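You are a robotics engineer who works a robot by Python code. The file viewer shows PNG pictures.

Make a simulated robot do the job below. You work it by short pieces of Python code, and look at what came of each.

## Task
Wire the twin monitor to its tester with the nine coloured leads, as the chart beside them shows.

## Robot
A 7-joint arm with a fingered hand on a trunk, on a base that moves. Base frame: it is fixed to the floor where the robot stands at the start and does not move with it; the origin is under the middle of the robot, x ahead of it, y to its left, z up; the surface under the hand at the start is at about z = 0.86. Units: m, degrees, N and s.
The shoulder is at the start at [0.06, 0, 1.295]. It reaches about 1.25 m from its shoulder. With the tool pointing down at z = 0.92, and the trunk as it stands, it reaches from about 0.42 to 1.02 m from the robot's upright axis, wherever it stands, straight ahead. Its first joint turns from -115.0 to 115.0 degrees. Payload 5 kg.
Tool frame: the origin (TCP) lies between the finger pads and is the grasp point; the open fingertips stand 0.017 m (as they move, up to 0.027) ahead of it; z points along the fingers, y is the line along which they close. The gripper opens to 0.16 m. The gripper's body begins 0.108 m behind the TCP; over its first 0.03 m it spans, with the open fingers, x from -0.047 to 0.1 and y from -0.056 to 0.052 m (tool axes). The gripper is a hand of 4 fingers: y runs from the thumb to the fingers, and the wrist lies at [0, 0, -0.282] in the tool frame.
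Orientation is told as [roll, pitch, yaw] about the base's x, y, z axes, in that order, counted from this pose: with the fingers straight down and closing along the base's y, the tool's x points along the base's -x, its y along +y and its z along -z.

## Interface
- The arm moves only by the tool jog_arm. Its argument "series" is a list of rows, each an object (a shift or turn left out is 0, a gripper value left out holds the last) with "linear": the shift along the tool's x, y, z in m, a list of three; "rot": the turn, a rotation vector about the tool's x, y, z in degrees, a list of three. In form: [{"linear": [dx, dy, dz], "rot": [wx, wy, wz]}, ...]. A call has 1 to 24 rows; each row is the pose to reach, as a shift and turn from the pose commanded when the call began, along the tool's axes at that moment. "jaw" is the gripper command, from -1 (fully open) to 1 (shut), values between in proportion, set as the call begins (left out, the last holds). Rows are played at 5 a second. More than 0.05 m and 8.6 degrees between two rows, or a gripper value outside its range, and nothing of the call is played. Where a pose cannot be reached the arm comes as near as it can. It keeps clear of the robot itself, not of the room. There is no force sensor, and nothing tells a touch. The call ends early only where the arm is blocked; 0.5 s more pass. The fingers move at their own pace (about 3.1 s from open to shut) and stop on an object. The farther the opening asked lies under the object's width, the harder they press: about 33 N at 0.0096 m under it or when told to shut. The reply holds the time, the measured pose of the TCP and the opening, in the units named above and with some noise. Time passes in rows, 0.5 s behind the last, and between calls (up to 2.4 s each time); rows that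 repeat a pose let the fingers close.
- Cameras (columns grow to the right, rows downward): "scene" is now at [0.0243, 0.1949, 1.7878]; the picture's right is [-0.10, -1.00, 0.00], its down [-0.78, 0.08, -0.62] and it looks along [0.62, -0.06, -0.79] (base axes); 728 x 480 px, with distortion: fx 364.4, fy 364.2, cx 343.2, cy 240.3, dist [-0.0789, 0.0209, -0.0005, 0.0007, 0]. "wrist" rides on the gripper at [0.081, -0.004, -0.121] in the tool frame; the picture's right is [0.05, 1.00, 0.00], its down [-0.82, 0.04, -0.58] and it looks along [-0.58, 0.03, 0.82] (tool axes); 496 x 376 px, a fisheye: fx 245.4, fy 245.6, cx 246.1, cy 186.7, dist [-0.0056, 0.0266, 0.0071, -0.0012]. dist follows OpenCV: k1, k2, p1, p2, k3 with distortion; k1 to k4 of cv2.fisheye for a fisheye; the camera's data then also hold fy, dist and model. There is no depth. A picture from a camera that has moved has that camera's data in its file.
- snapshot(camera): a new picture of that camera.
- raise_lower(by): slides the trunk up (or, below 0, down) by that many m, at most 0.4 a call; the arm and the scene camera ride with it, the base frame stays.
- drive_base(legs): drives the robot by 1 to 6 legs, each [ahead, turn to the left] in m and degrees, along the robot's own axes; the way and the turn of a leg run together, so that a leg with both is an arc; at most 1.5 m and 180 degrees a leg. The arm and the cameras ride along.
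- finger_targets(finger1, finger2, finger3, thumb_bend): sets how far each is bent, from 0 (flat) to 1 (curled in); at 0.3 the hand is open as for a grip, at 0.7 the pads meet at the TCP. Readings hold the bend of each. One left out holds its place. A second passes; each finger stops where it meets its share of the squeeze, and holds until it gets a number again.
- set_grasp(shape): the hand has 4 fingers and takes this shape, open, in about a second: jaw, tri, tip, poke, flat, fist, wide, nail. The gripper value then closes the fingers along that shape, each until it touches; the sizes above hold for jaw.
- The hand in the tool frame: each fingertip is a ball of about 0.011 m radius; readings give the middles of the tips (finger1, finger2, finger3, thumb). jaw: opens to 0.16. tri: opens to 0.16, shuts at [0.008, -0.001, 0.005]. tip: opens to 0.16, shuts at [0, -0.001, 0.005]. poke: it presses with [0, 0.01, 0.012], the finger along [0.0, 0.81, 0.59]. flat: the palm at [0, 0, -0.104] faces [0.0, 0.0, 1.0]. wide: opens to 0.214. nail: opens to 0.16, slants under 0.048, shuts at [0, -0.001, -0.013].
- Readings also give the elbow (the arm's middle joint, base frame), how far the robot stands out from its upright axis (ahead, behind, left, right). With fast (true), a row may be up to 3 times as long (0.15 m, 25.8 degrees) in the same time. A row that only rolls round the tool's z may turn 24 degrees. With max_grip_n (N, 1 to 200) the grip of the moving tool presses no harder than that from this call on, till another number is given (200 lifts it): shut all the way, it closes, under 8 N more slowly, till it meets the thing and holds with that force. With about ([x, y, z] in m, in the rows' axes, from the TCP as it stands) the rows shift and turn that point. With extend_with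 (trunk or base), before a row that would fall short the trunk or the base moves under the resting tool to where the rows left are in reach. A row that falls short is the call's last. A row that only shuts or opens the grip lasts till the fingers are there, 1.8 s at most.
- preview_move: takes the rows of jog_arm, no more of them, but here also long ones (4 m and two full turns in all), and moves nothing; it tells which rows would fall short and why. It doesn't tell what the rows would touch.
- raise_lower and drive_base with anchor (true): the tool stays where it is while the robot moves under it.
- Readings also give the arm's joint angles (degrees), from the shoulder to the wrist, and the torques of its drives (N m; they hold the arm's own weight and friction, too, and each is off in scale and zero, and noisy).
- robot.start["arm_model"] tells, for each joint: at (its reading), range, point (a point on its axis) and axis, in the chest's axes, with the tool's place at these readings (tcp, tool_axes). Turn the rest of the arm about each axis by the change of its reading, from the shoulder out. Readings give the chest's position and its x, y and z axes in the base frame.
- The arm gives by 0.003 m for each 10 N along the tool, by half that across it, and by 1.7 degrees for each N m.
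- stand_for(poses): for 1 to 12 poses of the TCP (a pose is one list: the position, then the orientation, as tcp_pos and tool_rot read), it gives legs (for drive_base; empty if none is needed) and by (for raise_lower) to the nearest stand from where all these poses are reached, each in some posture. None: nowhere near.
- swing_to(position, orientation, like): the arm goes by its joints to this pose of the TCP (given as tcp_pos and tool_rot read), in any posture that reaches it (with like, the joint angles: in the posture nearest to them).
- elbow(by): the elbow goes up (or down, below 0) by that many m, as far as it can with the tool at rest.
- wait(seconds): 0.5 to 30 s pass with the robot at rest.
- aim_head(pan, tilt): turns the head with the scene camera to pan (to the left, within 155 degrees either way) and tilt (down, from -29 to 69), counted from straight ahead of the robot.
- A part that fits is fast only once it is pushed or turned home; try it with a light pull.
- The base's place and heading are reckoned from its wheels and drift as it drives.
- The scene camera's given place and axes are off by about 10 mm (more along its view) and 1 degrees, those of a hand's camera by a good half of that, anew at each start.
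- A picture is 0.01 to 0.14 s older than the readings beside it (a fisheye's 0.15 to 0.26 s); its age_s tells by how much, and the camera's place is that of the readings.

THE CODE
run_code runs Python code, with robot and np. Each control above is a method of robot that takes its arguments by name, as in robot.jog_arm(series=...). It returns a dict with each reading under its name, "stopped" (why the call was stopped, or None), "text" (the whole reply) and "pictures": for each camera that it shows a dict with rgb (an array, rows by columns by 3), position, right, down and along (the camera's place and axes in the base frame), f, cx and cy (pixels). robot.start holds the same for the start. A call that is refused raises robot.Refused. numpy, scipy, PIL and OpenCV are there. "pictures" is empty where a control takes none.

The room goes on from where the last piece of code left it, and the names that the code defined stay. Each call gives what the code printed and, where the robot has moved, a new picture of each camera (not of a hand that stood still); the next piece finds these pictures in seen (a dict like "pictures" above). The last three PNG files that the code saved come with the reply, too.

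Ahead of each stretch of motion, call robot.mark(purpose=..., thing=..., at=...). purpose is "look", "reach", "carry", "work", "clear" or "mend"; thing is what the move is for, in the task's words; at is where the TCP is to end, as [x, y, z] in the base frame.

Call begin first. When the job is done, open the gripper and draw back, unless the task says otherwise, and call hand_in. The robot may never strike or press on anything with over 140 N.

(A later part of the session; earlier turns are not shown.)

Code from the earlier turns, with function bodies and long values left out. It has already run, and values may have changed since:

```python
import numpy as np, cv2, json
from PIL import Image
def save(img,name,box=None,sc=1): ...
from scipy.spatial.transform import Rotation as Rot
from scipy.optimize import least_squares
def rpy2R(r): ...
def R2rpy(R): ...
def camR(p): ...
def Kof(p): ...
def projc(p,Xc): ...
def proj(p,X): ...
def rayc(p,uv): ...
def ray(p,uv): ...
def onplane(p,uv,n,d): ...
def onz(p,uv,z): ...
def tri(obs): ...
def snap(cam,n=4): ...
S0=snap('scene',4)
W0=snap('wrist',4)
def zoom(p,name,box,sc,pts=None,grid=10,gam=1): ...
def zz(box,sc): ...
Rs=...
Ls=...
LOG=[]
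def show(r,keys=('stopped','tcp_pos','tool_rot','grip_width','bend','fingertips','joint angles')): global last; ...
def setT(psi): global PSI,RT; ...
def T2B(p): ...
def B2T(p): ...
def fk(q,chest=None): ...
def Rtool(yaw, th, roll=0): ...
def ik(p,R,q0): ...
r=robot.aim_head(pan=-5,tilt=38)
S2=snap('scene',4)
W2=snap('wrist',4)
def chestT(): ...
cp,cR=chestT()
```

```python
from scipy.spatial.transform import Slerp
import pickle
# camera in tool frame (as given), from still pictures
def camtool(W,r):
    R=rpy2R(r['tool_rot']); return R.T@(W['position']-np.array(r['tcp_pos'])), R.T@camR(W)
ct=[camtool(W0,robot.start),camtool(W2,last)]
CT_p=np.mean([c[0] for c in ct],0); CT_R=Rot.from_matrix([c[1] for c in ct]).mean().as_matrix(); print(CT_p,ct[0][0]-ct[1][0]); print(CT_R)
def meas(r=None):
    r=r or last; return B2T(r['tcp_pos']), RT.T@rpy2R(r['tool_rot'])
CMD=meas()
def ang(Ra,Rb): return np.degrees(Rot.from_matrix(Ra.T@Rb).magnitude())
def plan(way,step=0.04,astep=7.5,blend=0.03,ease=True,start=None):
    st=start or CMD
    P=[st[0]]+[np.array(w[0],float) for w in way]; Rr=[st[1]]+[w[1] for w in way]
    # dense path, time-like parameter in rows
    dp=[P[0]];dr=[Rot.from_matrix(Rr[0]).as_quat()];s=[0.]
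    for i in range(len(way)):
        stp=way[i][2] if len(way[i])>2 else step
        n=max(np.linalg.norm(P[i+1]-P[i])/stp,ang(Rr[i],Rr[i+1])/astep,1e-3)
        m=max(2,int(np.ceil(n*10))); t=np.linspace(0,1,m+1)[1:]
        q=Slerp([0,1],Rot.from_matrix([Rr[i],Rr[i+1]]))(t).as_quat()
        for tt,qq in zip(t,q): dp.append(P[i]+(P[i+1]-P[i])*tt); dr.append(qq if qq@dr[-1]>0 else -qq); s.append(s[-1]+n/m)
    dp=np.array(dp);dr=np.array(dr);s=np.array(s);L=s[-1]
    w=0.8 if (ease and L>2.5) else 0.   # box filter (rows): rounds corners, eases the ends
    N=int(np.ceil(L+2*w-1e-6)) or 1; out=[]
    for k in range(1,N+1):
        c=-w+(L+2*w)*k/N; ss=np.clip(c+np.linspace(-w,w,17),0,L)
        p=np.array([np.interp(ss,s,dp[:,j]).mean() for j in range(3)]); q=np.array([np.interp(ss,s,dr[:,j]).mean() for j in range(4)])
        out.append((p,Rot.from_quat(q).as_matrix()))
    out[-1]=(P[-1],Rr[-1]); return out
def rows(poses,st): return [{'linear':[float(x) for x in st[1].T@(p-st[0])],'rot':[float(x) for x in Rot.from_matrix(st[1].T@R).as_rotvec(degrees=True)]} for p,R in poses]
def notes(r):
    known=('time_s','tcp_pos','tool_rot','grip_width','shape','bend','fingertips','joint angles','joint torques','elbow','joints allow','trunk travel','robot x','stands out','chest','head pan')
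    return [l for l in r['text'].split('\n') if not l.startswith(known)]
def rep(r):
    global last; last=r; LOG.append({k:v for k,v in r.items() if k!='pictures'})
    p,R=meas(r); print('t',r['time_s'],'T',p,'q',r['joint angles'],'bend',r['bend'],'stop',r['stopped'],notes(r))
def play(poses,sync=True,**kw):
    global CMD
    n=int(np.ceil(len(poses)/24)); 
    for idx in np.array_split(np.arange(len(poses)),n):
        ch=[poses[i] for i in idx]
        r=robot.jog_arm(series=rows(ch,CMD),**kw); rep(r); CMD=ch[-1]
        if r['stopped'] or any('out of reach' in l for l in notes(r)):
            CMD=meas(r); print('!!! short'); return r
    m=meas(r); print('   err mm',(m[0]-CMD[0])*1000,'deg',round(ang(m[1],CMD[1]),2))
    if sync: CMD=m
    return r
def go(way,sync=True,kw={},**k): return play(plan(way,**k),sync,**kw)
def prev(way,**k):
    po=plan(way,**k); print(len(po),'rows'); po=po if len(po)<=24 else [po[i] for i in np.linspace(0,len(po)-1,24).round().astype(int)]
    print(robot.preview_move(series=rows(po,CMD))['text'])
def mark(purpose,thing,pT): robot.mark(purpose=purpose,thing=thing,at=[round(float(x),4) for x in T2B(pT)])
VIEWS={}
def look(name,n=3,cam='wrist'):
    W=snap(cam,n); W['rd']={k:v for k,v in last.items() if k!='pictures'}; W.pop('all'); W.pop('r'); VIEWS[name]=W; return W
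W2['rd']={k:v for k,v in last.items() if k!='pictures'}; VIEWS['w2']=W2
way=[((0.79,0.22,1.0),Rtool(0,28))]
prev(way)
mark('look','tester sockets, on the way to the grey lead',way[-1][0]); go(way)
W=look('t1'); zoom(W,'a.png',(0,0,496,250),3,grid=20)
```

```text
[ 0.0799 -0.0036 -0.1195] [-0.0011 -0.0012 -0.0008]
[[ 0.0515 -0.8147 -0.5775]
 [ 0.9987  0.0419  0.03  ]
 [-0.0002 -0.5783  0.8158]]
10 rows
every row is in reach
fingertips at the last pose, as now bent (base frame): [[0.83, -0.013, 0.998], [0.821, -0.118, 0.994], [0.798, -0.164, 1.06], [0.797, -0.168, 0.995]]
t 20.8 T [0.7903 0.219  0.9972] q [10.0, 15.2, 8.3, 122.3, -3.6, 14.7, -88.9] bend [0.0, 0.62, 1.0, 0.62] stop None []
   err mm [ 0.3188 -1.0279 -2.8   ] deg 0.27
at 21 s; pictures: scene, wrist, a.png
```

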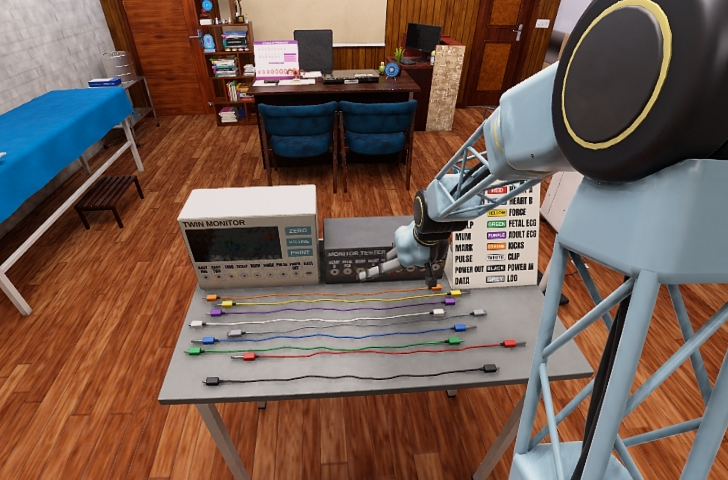

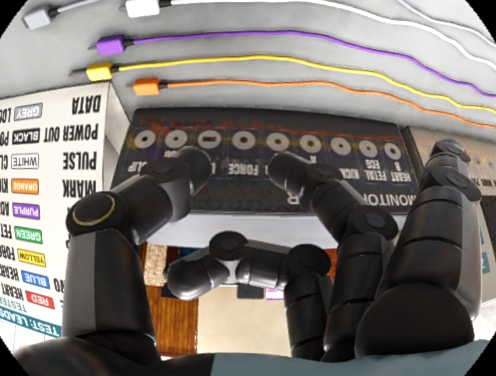

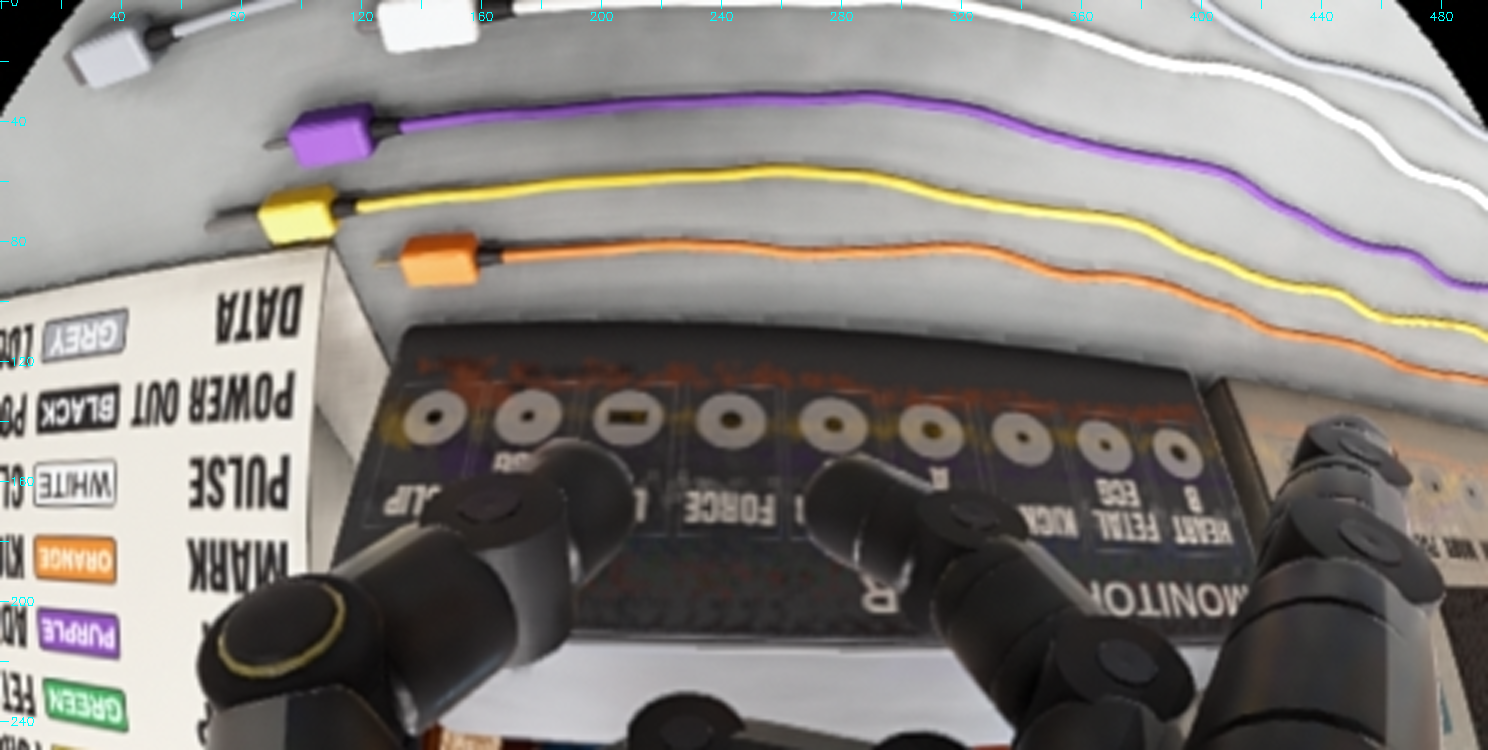

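```python
CT_p=np.array([0.081,-0.004,-0.121])
def cam2tool(W):
    R=camR(W)@CT_R.T; return B2T(W['position']-R@CT_p), RT.T@R
def fkT(r):
    a,b,_=fk(np.array(r['joint angles'])); cR=np.array(r['chest axes']).T
    return B2T(np.array(r['chest position'])+cR@a), RT.T@cR@b
def cmp(W):
    m=meas(W['rd']); c=cam2tool(W); f=fkT(W['rd'])
    print('read',m[0],'cam-read',(c[0]-m[0])*1000,round(ang(c[1],m[1]),2),'fk-read',(f[0]-m[0])*1000,round(ang(f[1],m[1]),2))
W0['rd']=robot.start
cmp(W0);cmp(W2);cmp(VIEWS['t1'])
way=[((0.78,0.56,1.0),Rtool(0,28))]
mark('look','monitor sockets, on the way to the grey lead',way[-1][0]); go(way,sync=False)
W=look('m1'); cmp(W); zoom(W,'a.png',(0,0,496,250),3,grid=20)
```

```text
read [ 0.6657 -0.0224  1.23  ] cam-read [ 1.7871  0.5816 -1.0323] 0.09 fk-read [-0.2203 -0.066  -0.9129] 0.08
read [ 0.6753 -0.0661  1.0362] cam-read [ 0.3722  1.0696 -2.0157] 0.09 fk-read [-1.0969  1.6502 -0.4232] 0.12
read [0.7903 0.219  0.9972] cam-read [-0.7702  0.9627 -0.2675] 0.07 fk-read [-1.7334  1.1345 -0.0287] 0.09
t 23.5 T [0.7798 0.5615 1.0006] q [-35.1, 22.3, -3.4, 109.9, -30.9, 27.2, -32.3] bend [0.0, 0.62, 1.0, 0.62] stop None []
   err mm [-0.1758  1.5236  0.6   ] deg 0.26
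read [0.7798 0.5615 1.0006] cam-read [ 0.1227 -0.236  -0.208 ] 0.1 fk-read [-1.9722  1.2586  1.8959] 0.12
at 23 s; pictures: scene, wrist, a.png
```

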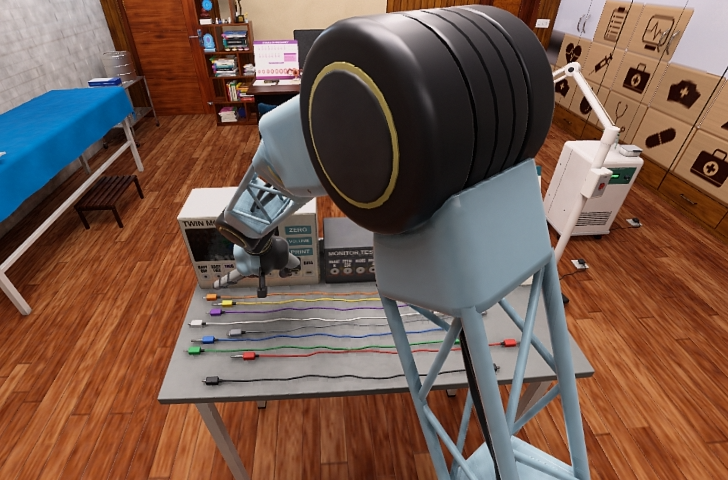

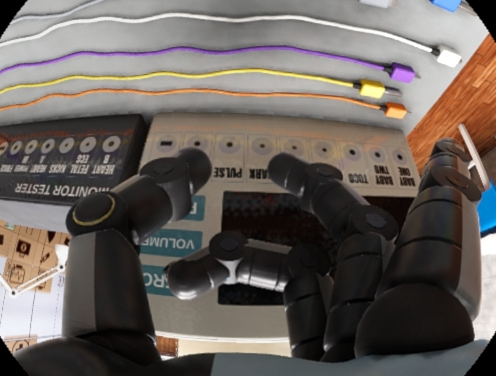

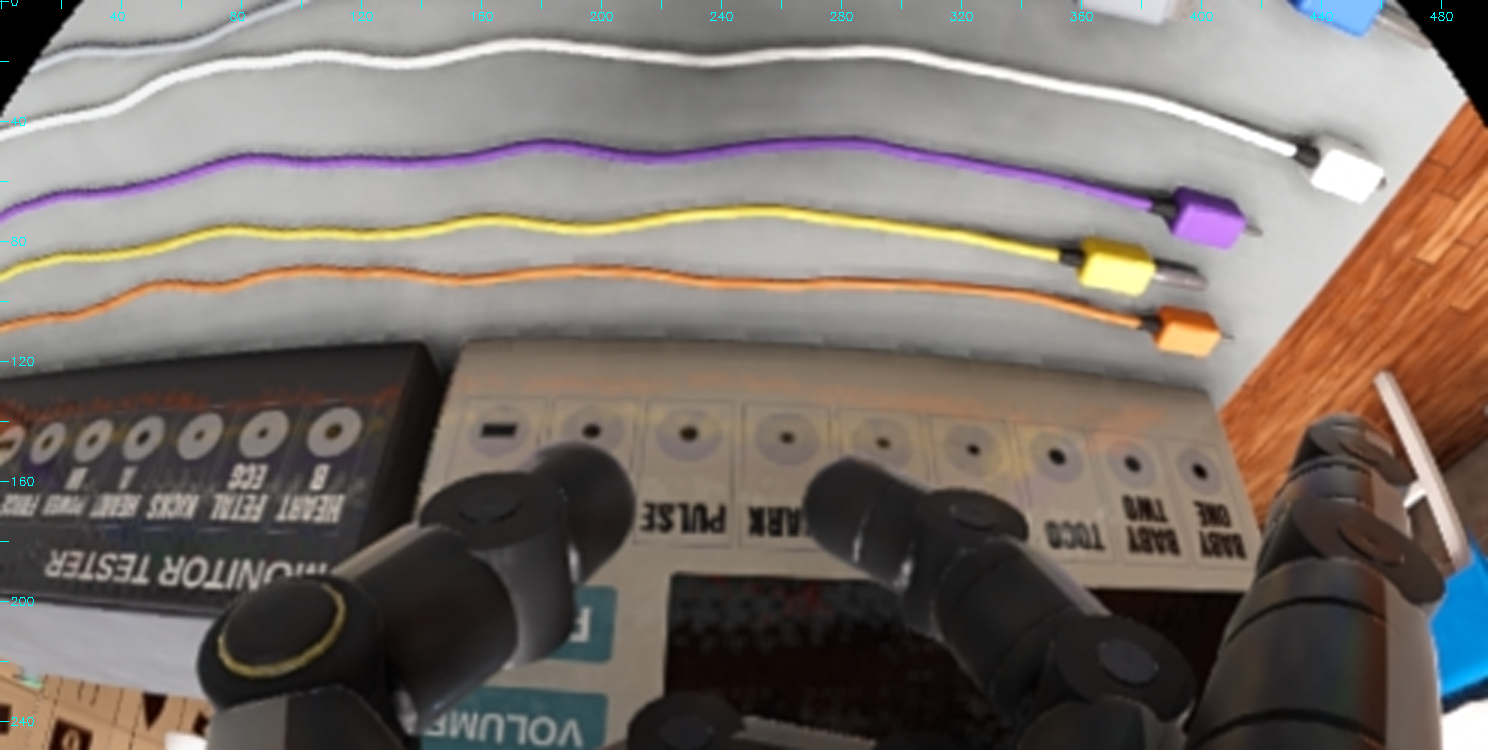

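```python
PIN=np.array([0,-0.001,0.005])
def pose(pp,yaw,th=28,roll=0,step=None):
    R=Rtool(yaw,th,roll); p=np.array(pp,float)-R@PIN
    return (p,R) if step is None else (p,R,step)
way=[pose((0.704,0.63,0.925),90)]
prev(way)
mark('reach','grey lead, left plug',way[-1][0]); go(way,sync=False)
W=look('g1'); cmp(W); zoom(W,'a.png',(0,0,496,300),3,grid=20)
```

```text
14 rows
every row is in reach
fingertips at the last pose, as now bent (base frame): [[0.777, 0.289, 0.929], [0.881, 0.28, 0.924], [0.928, 0.256, 0.99], [0.931, 0.255, 0.925]]
t 26.6 T [0.7019 0.6284 0.93  ] q [19.8, 45.9, 61.2, 109.7, -28.6, 32.2, -130.0] bend [0.0, 0.62, 1.0, 0.62] stop None []
   err mm [-1.0581  0.7575  0.5853] deg 0.61
read [0.7019 0.6284 0.93  ] cam-read [ 0.8263  1.363  -2.1448] 0.15 fk-read [-1.379   1.3835  0.3334] 0.16
at 27 s; pictures: scene, wrist, a.png
```

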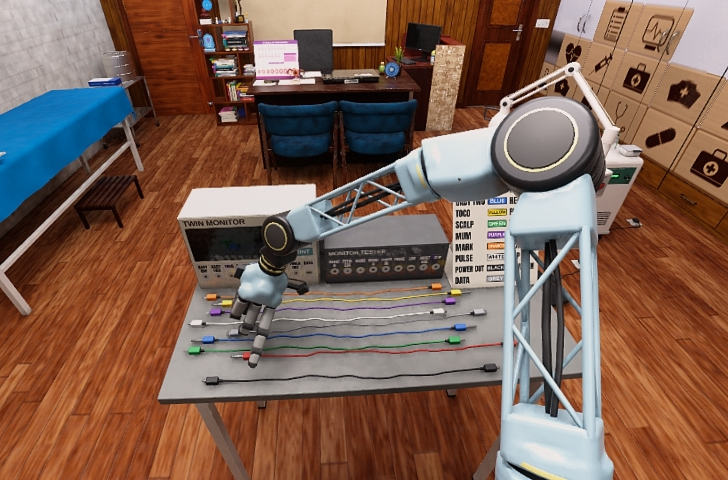

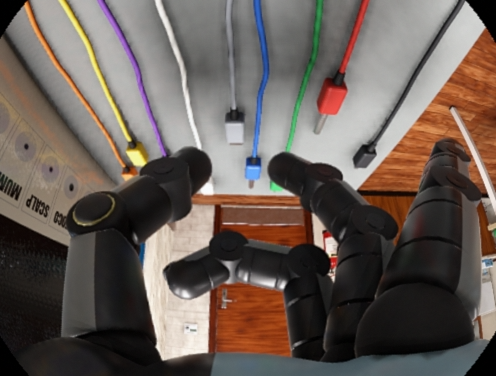

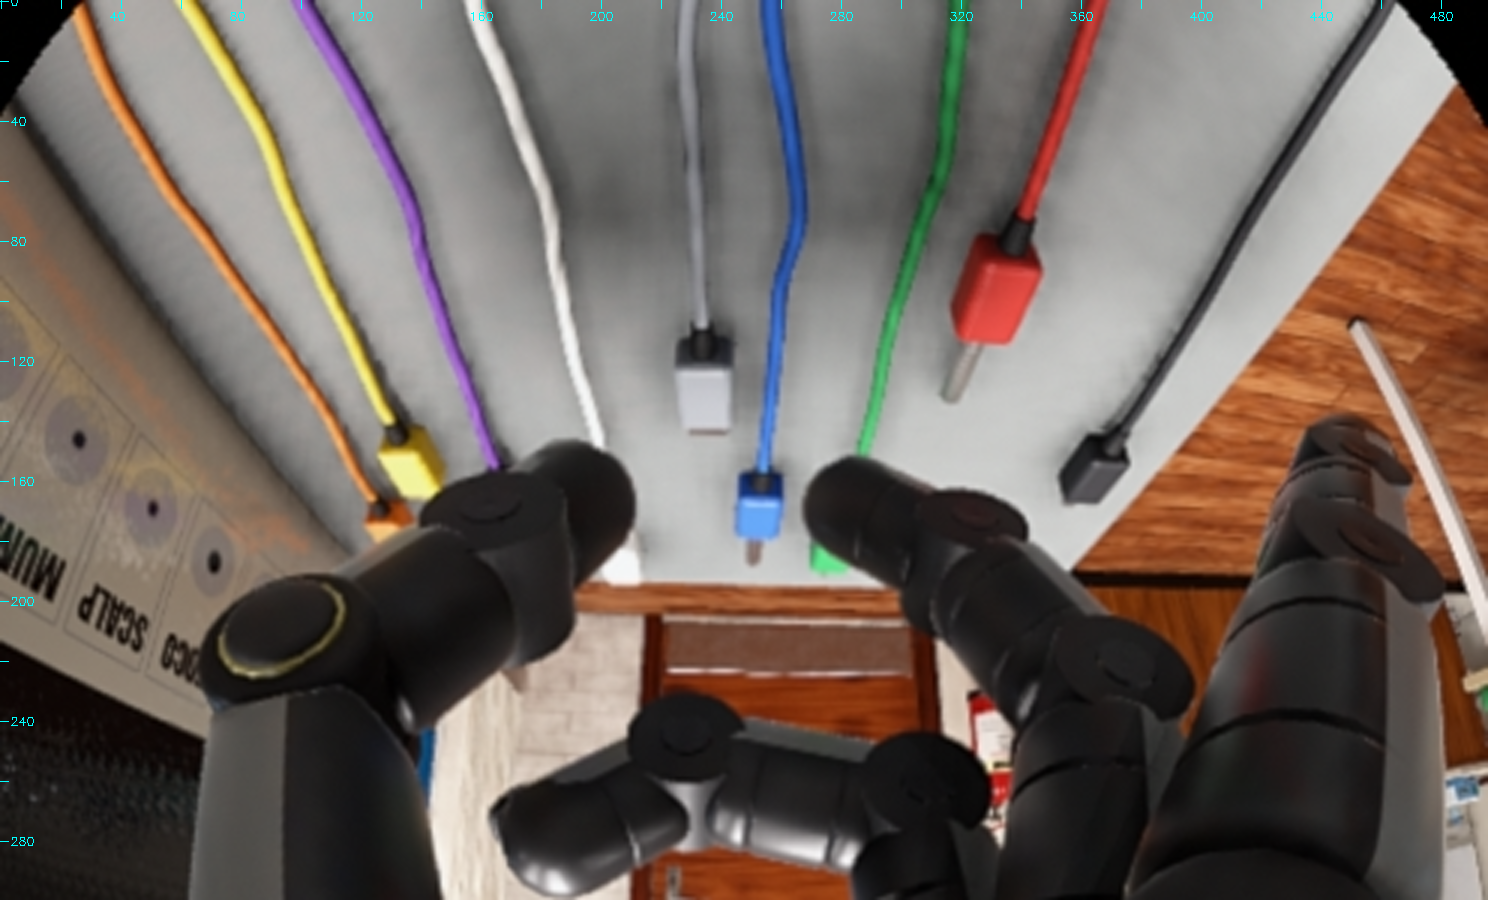

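```python
HE=np.zeros(6)   # correction of wrist camera, in its own axes: shift (m), rotvec (rad)
def camT(W,he=None,dv=None):
    he=HE if he is None else he
    R=RT.T@camR(W); p=B2T(W['position'])
    p=p+R@he[:3]; R=R@Rot.from_rotvec(he[3:]).as_matrix()
    if dv is not None: p=p+dv[:3]; R=Rot.from_rotvec(dv[3:]).as_matrix()@R
    return p,R
def pj(W,X,cam=None):
    p,R=cam or camT(W); return projc(W,(np.atleast_2d(X)-p)@R)
def bp(W,uv,ax,val,cam=None):
    p,R=cam or camT(W); r=rayc(W,uv)@R.T; return p+r*((val-p[ax])/r[:,ax])[:,None]
def rect(W,o,e1,e2,n1,n2,cam=None):
    i,j=np.meshgrid(np.arange(n1),np.arange(n2)); X=np.array(o)+i.reshape(-1,1)*np.array(e1)+j.reshape(-1,1)*np.array(e2)
    uv=pj(W,X,cam).astype(np.float32)
    return cv2.remap(W['rgb'],uv[:,0].reshape(n2,n1),uv[:,1].reshape(n2,n1),cv2.INTER_CUBIC)
ims=[rect(VIEWS[k],(0.864,0.78,0.98),(0,-0.0004,0),(0,0,-0.0004),1800,320) for k in('t1','m1','g1')]
Image.fromarray(np.vstack(ims)).save('a.png')
def holec(W,uv,rad=5):
    g=W['rgb'].astype(float).mean(2); uv=np.array(uv,float)
    for it in range(3):
        x0,y0=np.round(uv).astype(int); yy,xx=np.mgrid[y0-rad-3:y0+rad+4,x0-rad-3:x0+rad+4]; P=g[yy,xx]; d=np.hypot(xx-uv[0],yy-uv[1])
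        bg=np.median(P[(d>rad-1)&(d<rad+.6)]); lo=P[d<rad].min()
        w=np.clip((bg-P)/(bg-lo)-.25,0,.6)*(d<rad); uv=np.array([(w*xx).sum(),(w*yy).sum()])/w.sum()
    return uv
f3=lambda u,v:((u+.5)/3-.5,(v+.5)/3-.5)
OBS=[]  # view, feature, uv
for k,lst in {'t1':[('T8',435,416,5),('T7',528,415,5),('T6',628,416,8.5),('T5',731,419,6),('T4',834,424,6),('T3',932,430,6),('T2',1022,437,5),('T1',1105,445,5),('T0',1178,453,5)],
 'm1':[('M8',499,429,8.5),('M7',592,430,6),('M6',689,433,6),('M5',787,437,5),('M4',883,442,5),('M3',973,449,5),('M2',1057,456,5),('M1',1132,464,5),('M0',1199,471,5),('T0',335,431,6),('T1',264,433,5),('T2',200,435,4),('T3',144,438,4),('T4',94,440,4)],
 'g1':[('M4',79,439,5),('M3',153,508,5),('M2',214,561,5.5)]}.items():
    for n,u,v,rad in lst:
        uv=holec(VIEWS[k],f3(u,v),int(rad)); OBS.append((k,n,uv)); print(k,n,uv,uv-f3(u,v),bp(VIEWS[k],uv,0,0.864)[0])
```

```text
t1 T8 [144.2723 138.5468] [-0.3944  0.2135] [0.864  0.1113 0.9101]
t1 T7 [175.463  138.2603] [-0.2036  0.2603] [0.864  0.1472 0.9098]
t1 T6 [208.741  138.7236] [-0.259   0.3902] [0.864  0.1831 0.9097]
t1 T5 [243.2478 139.4964] [-0.0855  0.1631] [0.864  0.219  0.9092]
t1 T4 [277.4653 141.0758] [-0.2013  0.0758] [0.864  0.2549 0.909 ]
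t1 T3 [310.1025 143.0568] [-0.2308  0.0568] [0.864  0.2906 0.9087]
t1 T2 [340.4523 145.3769] [0.119  0.0436] [0.864  0.3265 0.9084]
t1 T1 [368.0214 148.0028] [0.0214 0.0028] [0.864  0.3625 0.9081]
t1 T0 [392.328  150.6095] [-0.0053 -0.0571] [0.864  0.3982 0.9079]
m1 M8 [165.7907 142.9758] [-0.2093  0.3091] [0.864  0.4739 0.9128]
m1 M7 [196.4147 145.0605] [-0.5853  2.0605] [0.864  0.5091 0.9149]
m1 M6 [229.2184 144.1594] [-0.1149  0.1594] [0.864  0.5444 0.9122]
m1 M5 [261.949  145.5109] [-0.051   0.1776] [0.864  0.5796 0.9119]
m1 M4 [293.9397 147.3181] [-0.0603  0.3181] [0.864  0.6148 0.9117]
m1 M3 [324.0103 149.4679] [0.0103 0.1346] [0.864  0.6498 0.9114]
m1 M2 [351.8765 151.8485] [-0.1235  0.1818] [0.864  0.685  0.9111]
m1 M1 [377.0417 154.2736] [ 0.0417 -0.0597] [0.864  0.7201 0.9108]
m1 M0 [399.4573 156.681 ] [0.124  0.0143] [0.864  0.7551 0.9106]
m1 T0 [110.7872 143.3505] [-0.5462  0.0171] [0.864  0.4034 0.9133]
m1 T1 [ 87.1372 143.9732] [-0.5295 -0.0268] [0.864  0.368  0.9136]
m1 T2 [ 65.9951 144.6373] [-0.3383 -0.0294] [0.864  0.3325 0.9138]
m1 T3 [ 47.2564 145.4464] [-0.4103 -0.2202] [0.864  0.2974 0.9141]
m1 T4 [ 30.3531 146.3569] [-0.6469  0.0236] [0.864  0.262  0.9146]
g1 M4 [ 25.8912 146.166 ] [-0.1088  0.166 ] [0.864  0.6109 0.9165]
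g1 M3 [ 50.529  169.0621] [-0.1377  0.0621] [0.864  0.6444 0.916 ]
g1 M2 [ 71.0075 187.1916] [0.0075 0.5249] [0.864  0.6779 0.9156]
at 27 s; pictures: a.png
```

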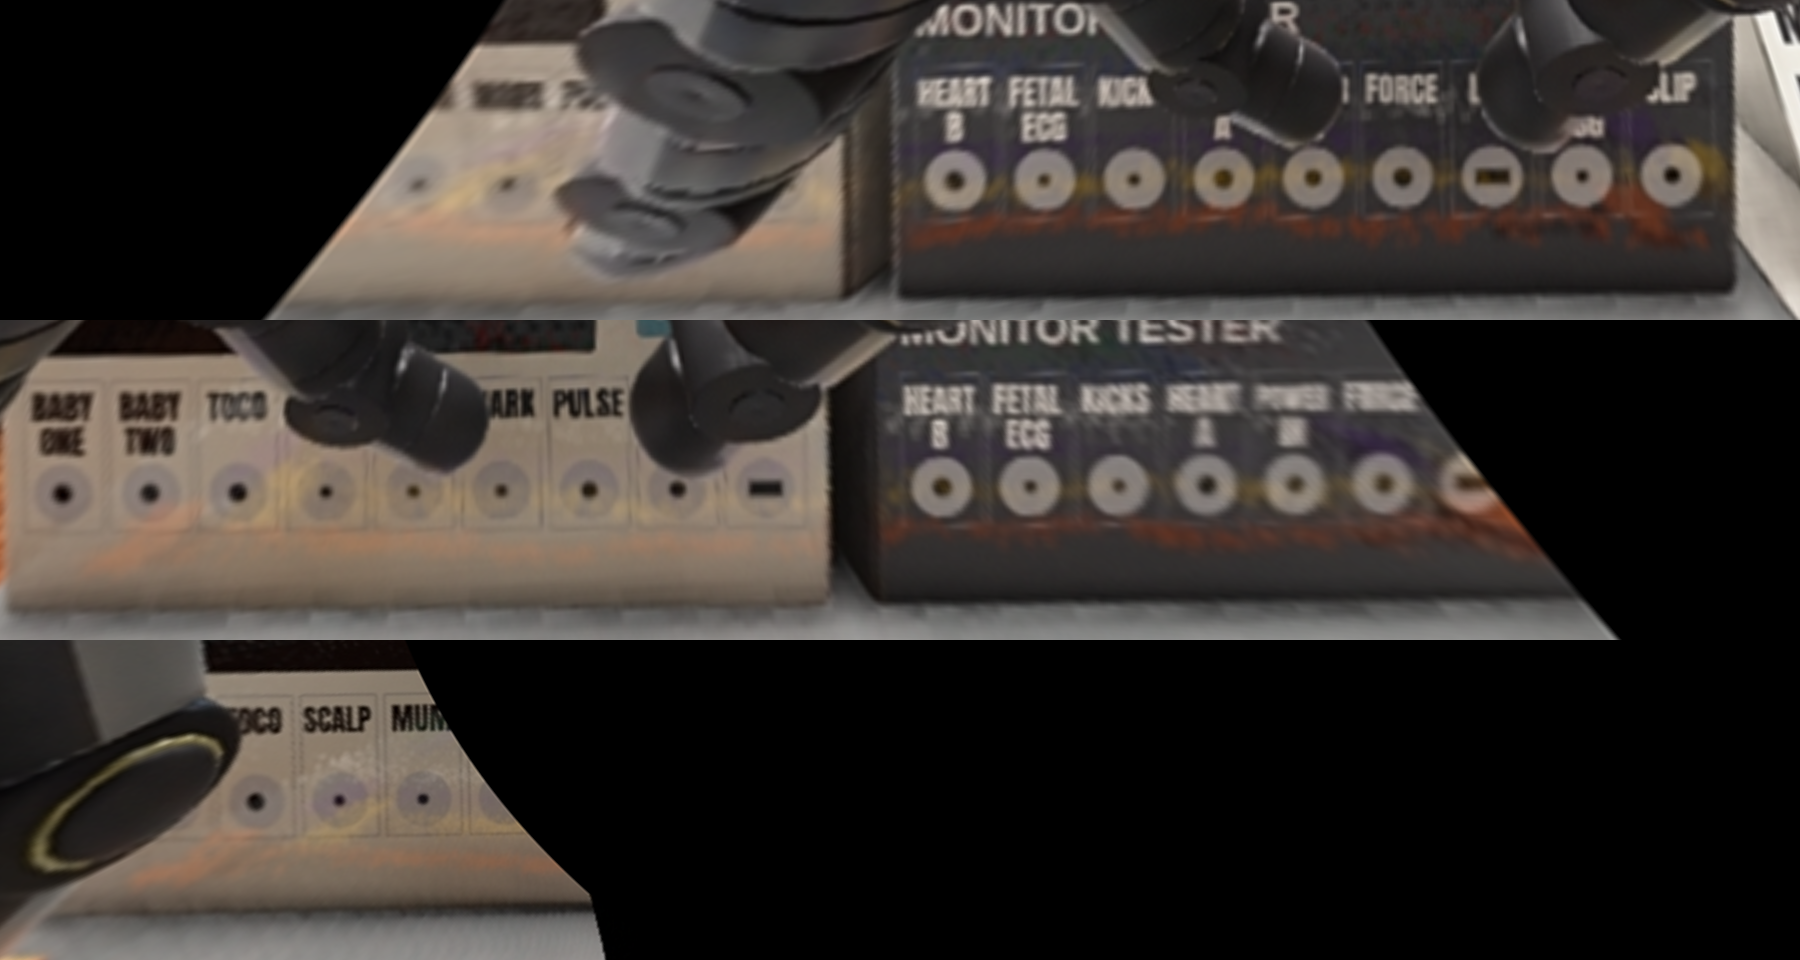

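```python
OBS=[o for o in OBS if not(o[0]=='m1' and o[1]=='M7')]
zoom(VIEWS['g1'],'a.png',(215,65,385,195),9)
zoom(VIEWS['t1'],'b.png',(15,0,185,105),9)
zoom(VIEWS['m1'],'c.png',(340,35,470,125),10)
```

```text
at 27 s; pictures: a.png, b.png, c.png
```

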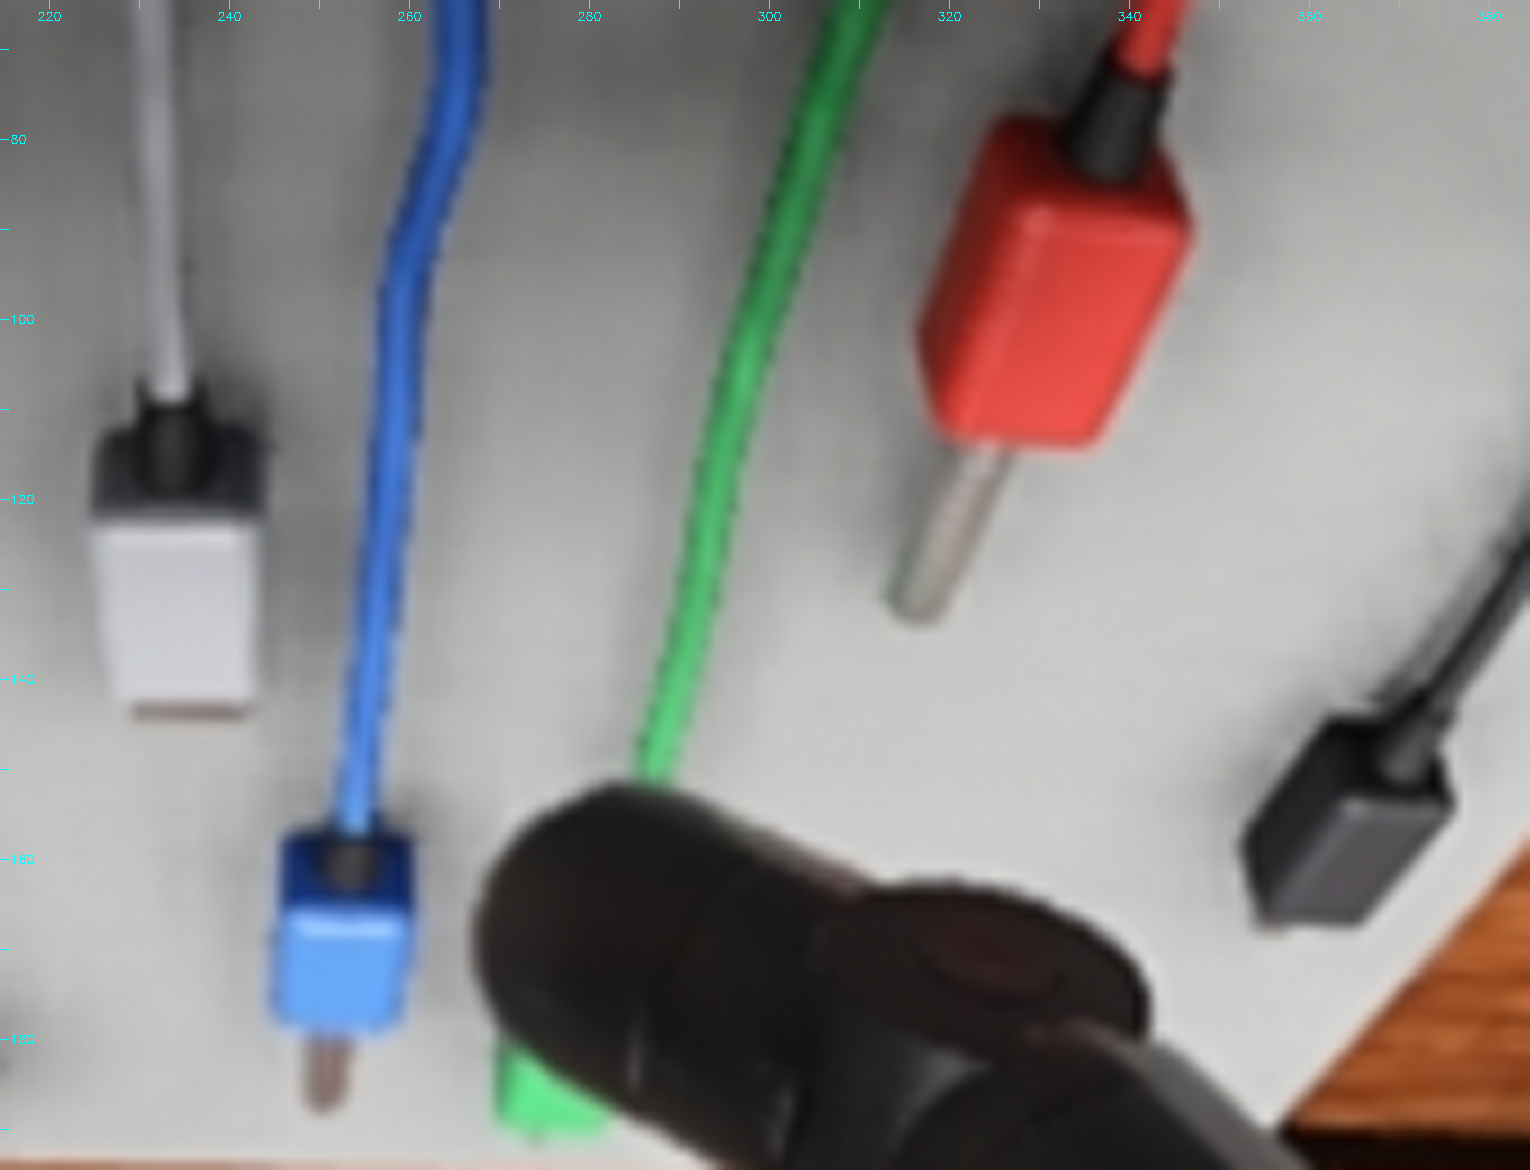

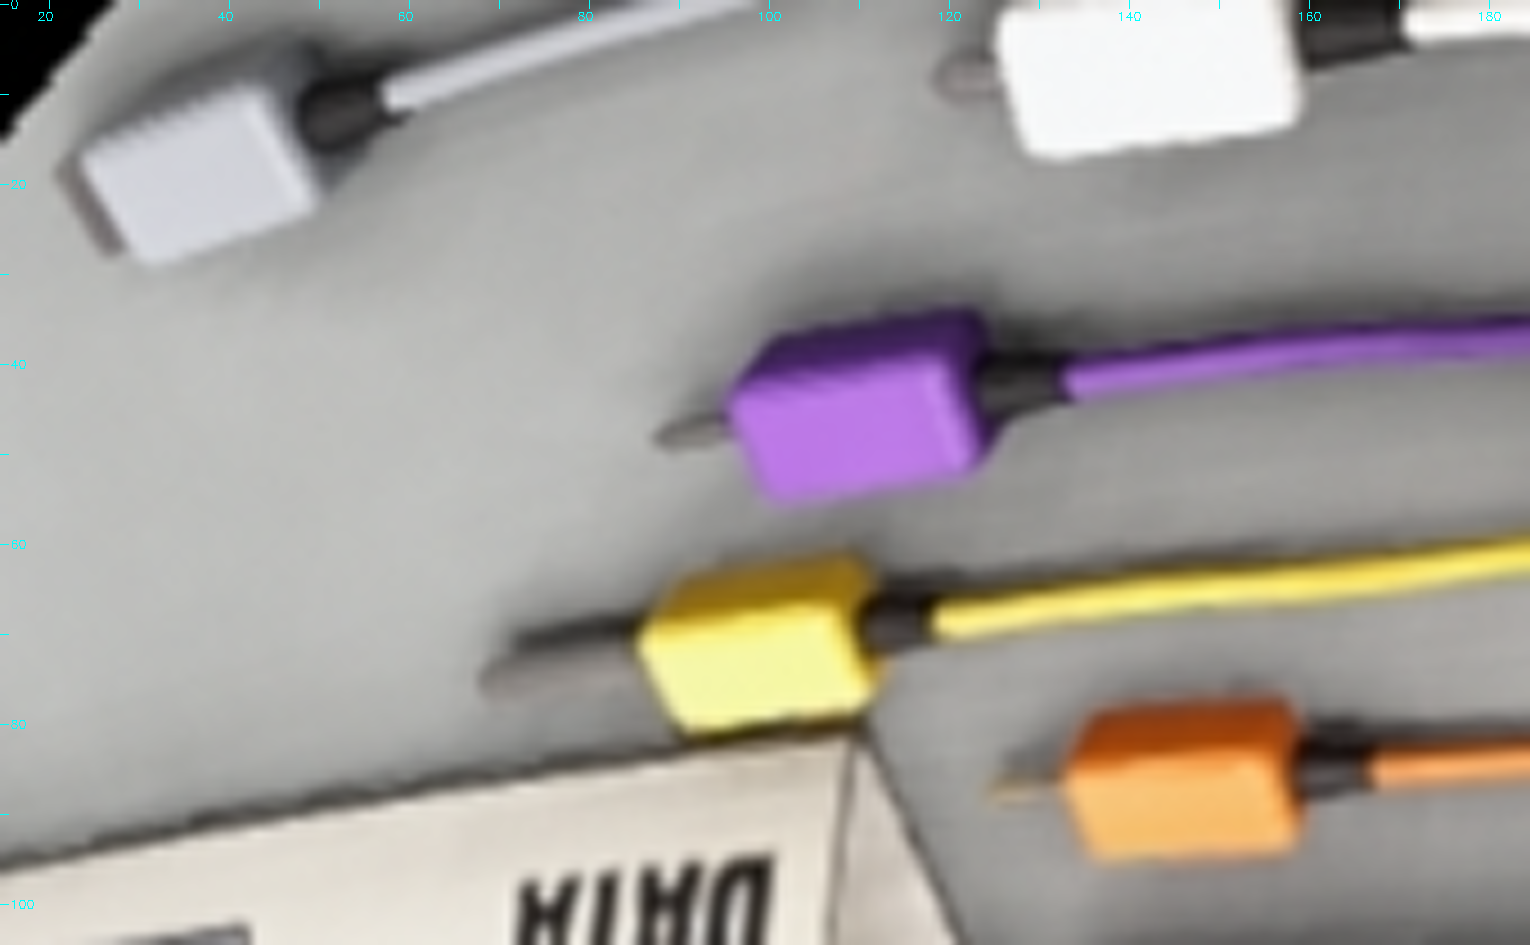

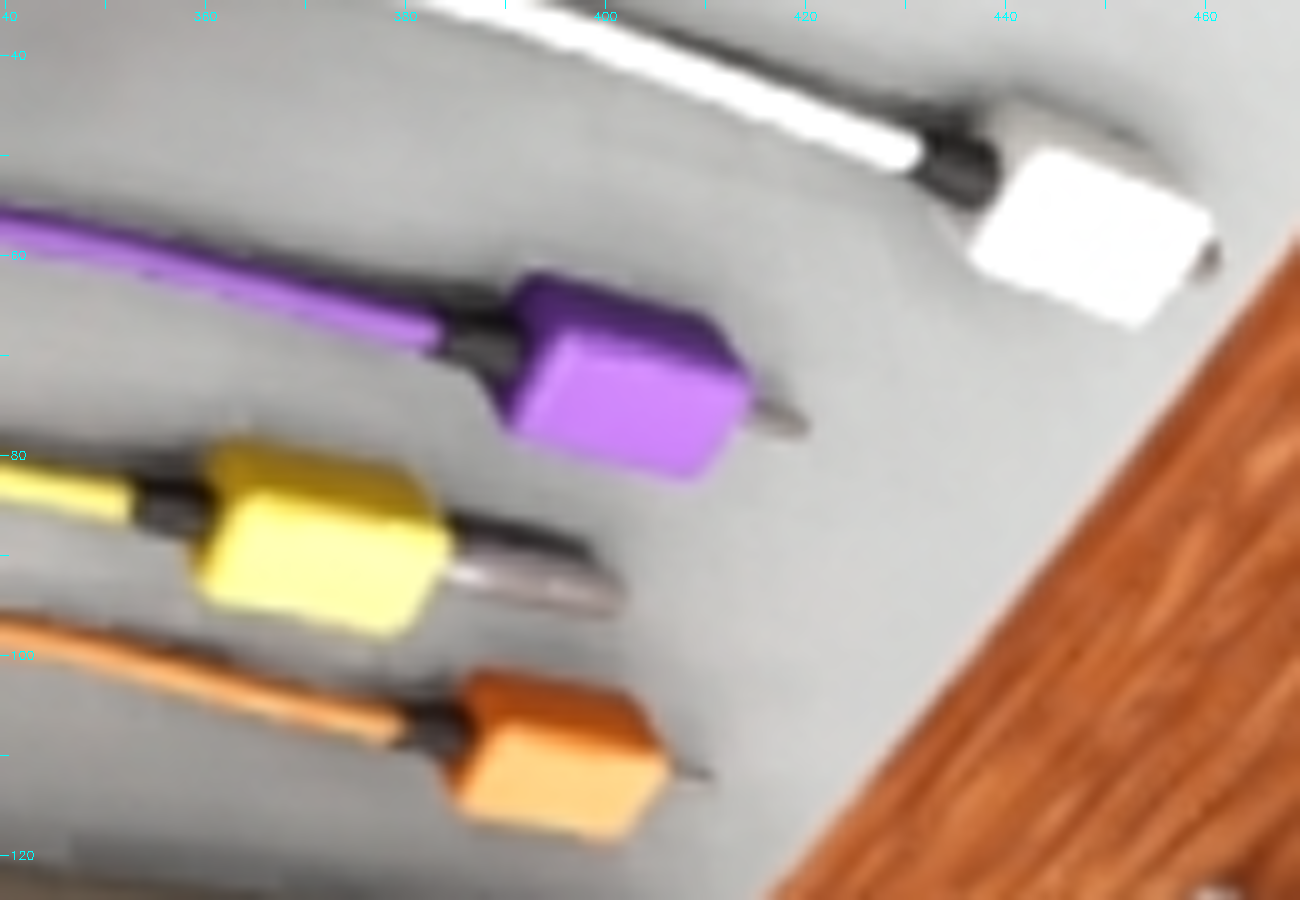

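```python
from scipy.ndimage import map_coordinates
DIM=np.array([0.030,0.016,0.014]); RB=0.0015
PINL=dict(red=.030,blue=.030,yellow=.030,green=.014,purple=.014,orange=.014,white=.0095,black=.0095,grey=.012)
PINR=dict(red=.0032,blue=.0032,yellow=.0032,green=.00175,purple=.00175,orange=.00175,white=.00275,black=.00275,grey=.006)
def Rz(a): return Rot.from_euler('z',a,degrees=True).as_matrix()
def edgepts(c,R,campos,dim=None,ns=(7,4,4),sil_only=False):
    dim=DIM if dim is None else dim
    e=R.T@(campos-c); h=dim/2; out=[]
    for ax in range(3):
        a,b=[i for i in range(3) if i!=ax]
        for sa in(-1,1):
            for sb in(-1,1):
                va=sa*e[a]>h[a]; vb=sb*e[b]>h[b]
                if not(va or vb) or (sil_only and va and vb): continue
                for t in np.linspace(-1,1,ns[ax]): out.append((ax,a,b,sa,sb,t,int(va and vb)))
    return out
def edgeX(E,c,R,campos,dim=None):
    dim=DIM if dim is None else dim
    e=R.T@(campos-c); h=dim/2-RB; X=np.zeros((len(E),3)); T=np.zeros((len(E),3))
    for i,(ax,a,b,sa,sb,t,cr) in enumerate(E):
        x=np.zeros(3); x[ax]=t*(h[ax]-.0015); x[a]=sa*h[a]; x[b]=sb*h[b]
        if cr: n=np.array([sa,sb])*.7071
        else:
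            d=(e-x)[[a,b]]; n=np.array([-d[1],d[0]])/np.linalg.norm(d); n*=np.sign(n@[sa,sb])
        x[a]+=RB*n[0]; x[b]+=RB*n[1]; X[i]=x; T[i,ax]=1
    return c+X@R.T,T@R.T
def feat(W):
    if 'lab' not in W:
        lab=cv2.cvtColor(W['rgb'].astype(np.float32)/255,cv2.COLOR_RGB2LAB); W['lab']=lab
    return W['lab']
def samp(img,P): return np.stack([map_coordinates(img[...,k],[P[...,1],P[...,0]],order=3,prefilter=True,mode='nearest') for k in range(img.shape[2])],-1)
def hidden(X,c,R,campos,col):
    # near the boot/cord or pin, as seen from the camera
    bad=np.zeros(len(X),bool)
    for x0,x1,rr in((-DIM[0]/2-.035,-DIM[0]/2,.0052),(DIM[0]/2,DIM[0]/2+PINL[col],PINR[col]+.0012)):
        A=c+np.linspace(x0,x1,30)[:,None]*R[:,0]
        d=X-campos; d/=np.linalg.norm(d,axis=1)[:,None]; B=A-campos
        dist=np.linalg.norm(np.cross(d[:,None],B[None]),axis=2); bad|=dist.min(1)<rr
    return bad
def findedges(W,col,c,R,cam,rad=2.5,dim=None,mask=None,sil_only=False,ns=(7,4,4)):
    E=edgepts(c,R,cam[0],dim,ns,sil_only); X,T=edgeX(E,c,R,cam[0],dim)
    uv=pj(W,X,cam); t=pj(W,X+T*.001,cam)-uv; t/=np.linalg.norm(t,axis=1)[:,None]; n=np.c_[-t[:,1],t[:,0]]
    s=np.arange(-rad-1,rad+1.01,.25); P=uv[:,None,None]+n[:,None,None]*s[None,:,None,None]+t[:,None,None]*np.array([-.8,0,.8])[None,None,:,None]
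    x0,y0=np.maximum(np.floor(P.reshape(-1,2).min(0)).astype(int)-4,0); x1,y1=np.ceil(P.reshape(-1,2).max(0)).astype(int)+5
    sub=feat(W)[y0:y1,x0:x1]
    if min(sub.shape[:2])<3: return [],np.zeros((0,2)),np.zeros((0,2)),np.zeros(0)
    V=samp(sub,P-[x0,y0]).mean(2); bad=hidden(X,c,R,cam[0],col); keep=[];pt=[];wt=[]
    for i in range(len(E)):
        if bad[i] or not(3<uv[i,0]<492 and 3<uv[i,1]<372): continue
        if mask is not None and mask[int(round(uv[i,1])),int(round(uv[i,0]))]: continue
        g=np.linalg.norm(V[i,4:]-V[i,:-4],axis=1); ss=s[2:-2]; gw=g*np.exp(-.5*(ss/(rad*1.0))**2)
        cand=[j for j in range(1,len(g)-1) if g[j]>=g[j-1] and g[j]>g[j+1]]
        if not cand: continue
        j=max(cand,key=lambda j:gw[j])
        if g[j]<3: continue
        off=.5*(g[j-1]-g[j+1])/(g[j-1]-2*g[j]+g[j+1]-1e-9)
        keep.append(i); pt.append(uv[i]+n[i]*(ss[j]+off*.25)); wt.append(min(1,g[j]/10)*(.4 if E[i][6] else 1))
    return [E[i] for i in keep],np.array(pt).reshape(-1,2),n[keep],np.array(wt)
def eres(W,ed,c,R,cam,dim=None):
    E,pt,n,w=ed
    if not len(E): return np.zeros(0)
    X,_=edgeX(E,c,R,cam[0],dim); return ((pj(W,X,cam)-pt)*n).sum(1)*w
def overlay(W,plugs,name,box=None,sc=8,cam=None,eds=None,extra=None,gam=.8):
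    cam=cam or camT(W)
    if box is None:
        uv=np.vstack([pj(W,c,cam) for _,c,R in plugs]); box=(max(0,int(uv[:,0].min()-45)),max(0,int(uv[:,1].min()-40)),min(496,int(uv[:,0].max()+45)),min(376,int(uv[:,1].max()+45)))
    im=zoom(W,None,box,sc,gam=gam); f=lambda q:tuple(int(round(x)) for x in((q-box[:2]+.5)*sc-.5))
    for col,c,R in plugs:
        E=edgepts(c,R,cam[0],ns=(2,2,2)); X,_=edgeX(E,c,R,cam[0]); uv=pj(W,X,cam)
        for i in range(0,len(E),2): cv2.line(im,f(uv[i]),f(uv[i+1]),(0,255,255),1,cv2.LINE_AA)
        for x in(-DIM[0]/2-.01,DIM[0]/2+PINL[col]): cv2.drawMarker(im,f(pj(W,c+R[:,0]*x,cam)[0]),(255,0,255),cv2.MARKER_CROSS,9,1)
    for ed in eds or []:
        for q in ed[1]: cv2.circle(im,f(q),2,(255,255,0),-1)
    if extra is not None:
        for q in np.atleast_2d(extra): cv2.drawMarker(im,f(q),(0,255,0),cv2.MARKER_TILTED_CROSS,11,1)
    if name: Image.fromarray(im).save(name)
    return im
# first, a point adjustment with rough plug centres
z9=zz((215,65),9); zb=zz((15,0),9); zc=zz((340,35),10)
PTS=[('g1','redL',z9(1052,288)),('g1','greyL',z9(180,565)),('g1','blueL',z9(342,932)),('g1','blackL',z9(1345,820)),('g1','yellowL',f3(411,462)),
('t1','purpleR',zb(860,408)),('t1','yellowR',zb(762,646)),('t1','orangeR',zb(1185,778)),('t1','greyR',zb(225,160)),
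('m1','whiteL',zc(1070,213)),('m1','purpleL',zc(622,375)),('m1','yellowL',zc(320,535)),('m1','orangeL',zc(560,755)),
('w2','blackR',(357.5,18.5)),('w2','redR',(292,61)),('w2','greenR',(389.5,92.5)),('w2','blueR',(365,117.5)),('w2','greyR',(314,143.5)),('w2','whiteR',(379,156.5)),('w2','purpleR',(350.5,174.5))]
names=sorted({p[1] for p in PTS}); vs=['w2','t1','m1','g1']
def sock(n,S):
    u0,v0,a=S[0:3] if n[0]=='M' else S[3:6]; k=4-int(n[1]); return np.array([u0-np.sin(a)*k*S[7],v0+np.cos(a)*k*S[7],S[6]])
def unpack(x): return x[:6],x[6:14],x[14],x[15:15+6*len(vs)].reshape(-1,6),x[15+6*len(vs):].reshape(-1,2)
def f(x):
    he,S,zc_,dv,P=unpack(x); cams={k:camT(VIEWS[k],he,dv[i]) for i,k in enumerate(vs)}; r=[he[:3]/.005,he[3:]/.01,(dv[:,:3]/.0007).ravel(),(dv[:,3:]/.0015).ravel()]
    for k,n,uv in OBS: r.append((pj(VIEWS[k],sock(n,S),cams[k])[0]-uv)/.2)
    for k,n,uv in PTS: r.append((pj(VIEWS[k],np.r_[P[names.index(n)],zc_],cams[k])[0]-uv)/.7)
    return np.concatenate(r)
x0=np.r_[np.zeros(6),.864,.614,0,.864,.255,0,.91,.035,.867,np.zeros(6*len(vs)),np.array([B2T(onz(S0,(Ls if n[-1]=='L' else Rs)[n[:-1]],.862)[0])[:2] for n in names]).ravel()]
s=least_squares(f,x0,x_scale=.001); he,S,zc_,dv,P=unpack(s.x); sd=np.sqrt(np.diag(np.linalg.inv(s.jac.T@s.jac)))
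print('cost',s.cost,len(s.fun)); print('he',he,sd[:6]); print('S',S,sd[6:14]); print('zc',zc_,sd[14]); print(dv*1000)
for n,p in zip(names,P): print(n,p)
```

```text
cost 11.667330705987219 120
he [ 0.0038 -0.0026  0.0025 -0.013  -0.0061  0.0117] [0.0011 0.0032 0.0016 0.0036 0.0028 0.0017]
S [ 0.8725  0.6189 -0.0117  0.8682  0.2588 -0.0112  0.9078  0.036 ] [0.0011 0.0013 0.0031 0.0012 0.0013 0.0032 0.0035 0.0001]
zc 0.8639080454894935 0.0037362146739543488
[[-0.2443 -0.4713 -0.4603 -0.9709  0.7064 -0.3182]
 [ 0.237   0.7131 -0.123   0.4038 -0.069   0.5358]
 [-0.0651 -0.0945 -0.0156  0.6924 -0.0746  0.3004]
 [ 0.0725 -0.1473  0.5989  0.8614 -0.2114 -0.3304]]
blackL [0.5803 0.6875]
blackR [0.5609 0.0596]
blueL [0.6912 0.7217]
blueR [0.6831 0.0948]
greenR [0.6434 0.1227]
greyL [0.7095 0.6576]
greyR [0.7274 0.0306]
orangeL [0.836  0.7493]
orangeR [0.8295 0.1166]
purpleL [0.779  0.7259]
purpleR [0.7724 0.0947]
redL [0.6399 0.6163]
redR [ 0.6234 -0.0122]
whiteL [0.7439 0.7674]
whiteR [0.7392 0.1358]
yellowL [0.8098 0.6999]
yellowR [0.8023 0.0686]
at 27 s; pictures: none, as the robot has not moved
```

```python
HE=he.copy(); SK=S.copy()
def camTool(he=None):
    he=HE if he is None else he
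    return CT_p+CT_R@he[:3], CT_R@Rot.from_rotvec(he[3:]).as_matrix()
def ballring(W,c,r,cam,n=72):
    d=c-cam[0]; L=np.linalg.norm(d); d=d/L; a=np.cross(d,[1,0,0]); a/=np.linalg.norm(a); b=np.cross(d,a); t=np.linspace(0,2*np.pi,n,endpoint=False)
    return pj(W,c-d*r*r/L+np.sqrt(1-(r/L)**2)*r*(np.cos(t)[:,None]*a+np.sin(t)[:,None]*b),cam)
def tipov(W,tips,box,sc,name,he=None):
    im=zoom(W,None,box,sc,gam=.6)
    for h,col in((np.zeros(6),(255,0,0)),(HE if he is None else he,(0,255,0))):
        for t in tips:
            q=(ballring(W,np.array(t),.011,camTool(h))-box[:2]+.5)*sc-.5; cv2.polylines(im,[q.round().astype(np.int32)],True,col,1,cv2.LINE_AA)
    Image.fromarray(im).save(name)
tips=[[0.03,0.124,-0.015],[0,0.0275,0.006],[-0.03,-0.0252,-0.0527],[0,-0.029,0.0045]]
tipov(VIEWS['g1'],tips,(140,125,490,310),5,'a.png')
tipov(W0,[[0.03,0.0905,0.006],[0,0.0905,0.006],[-0.03,0.0905,0.006],[0,-0.0925,0.004]],(50,100,450,250),4,'b.png')
```

```text
at 27 s; pictures: a.png, b.png
```

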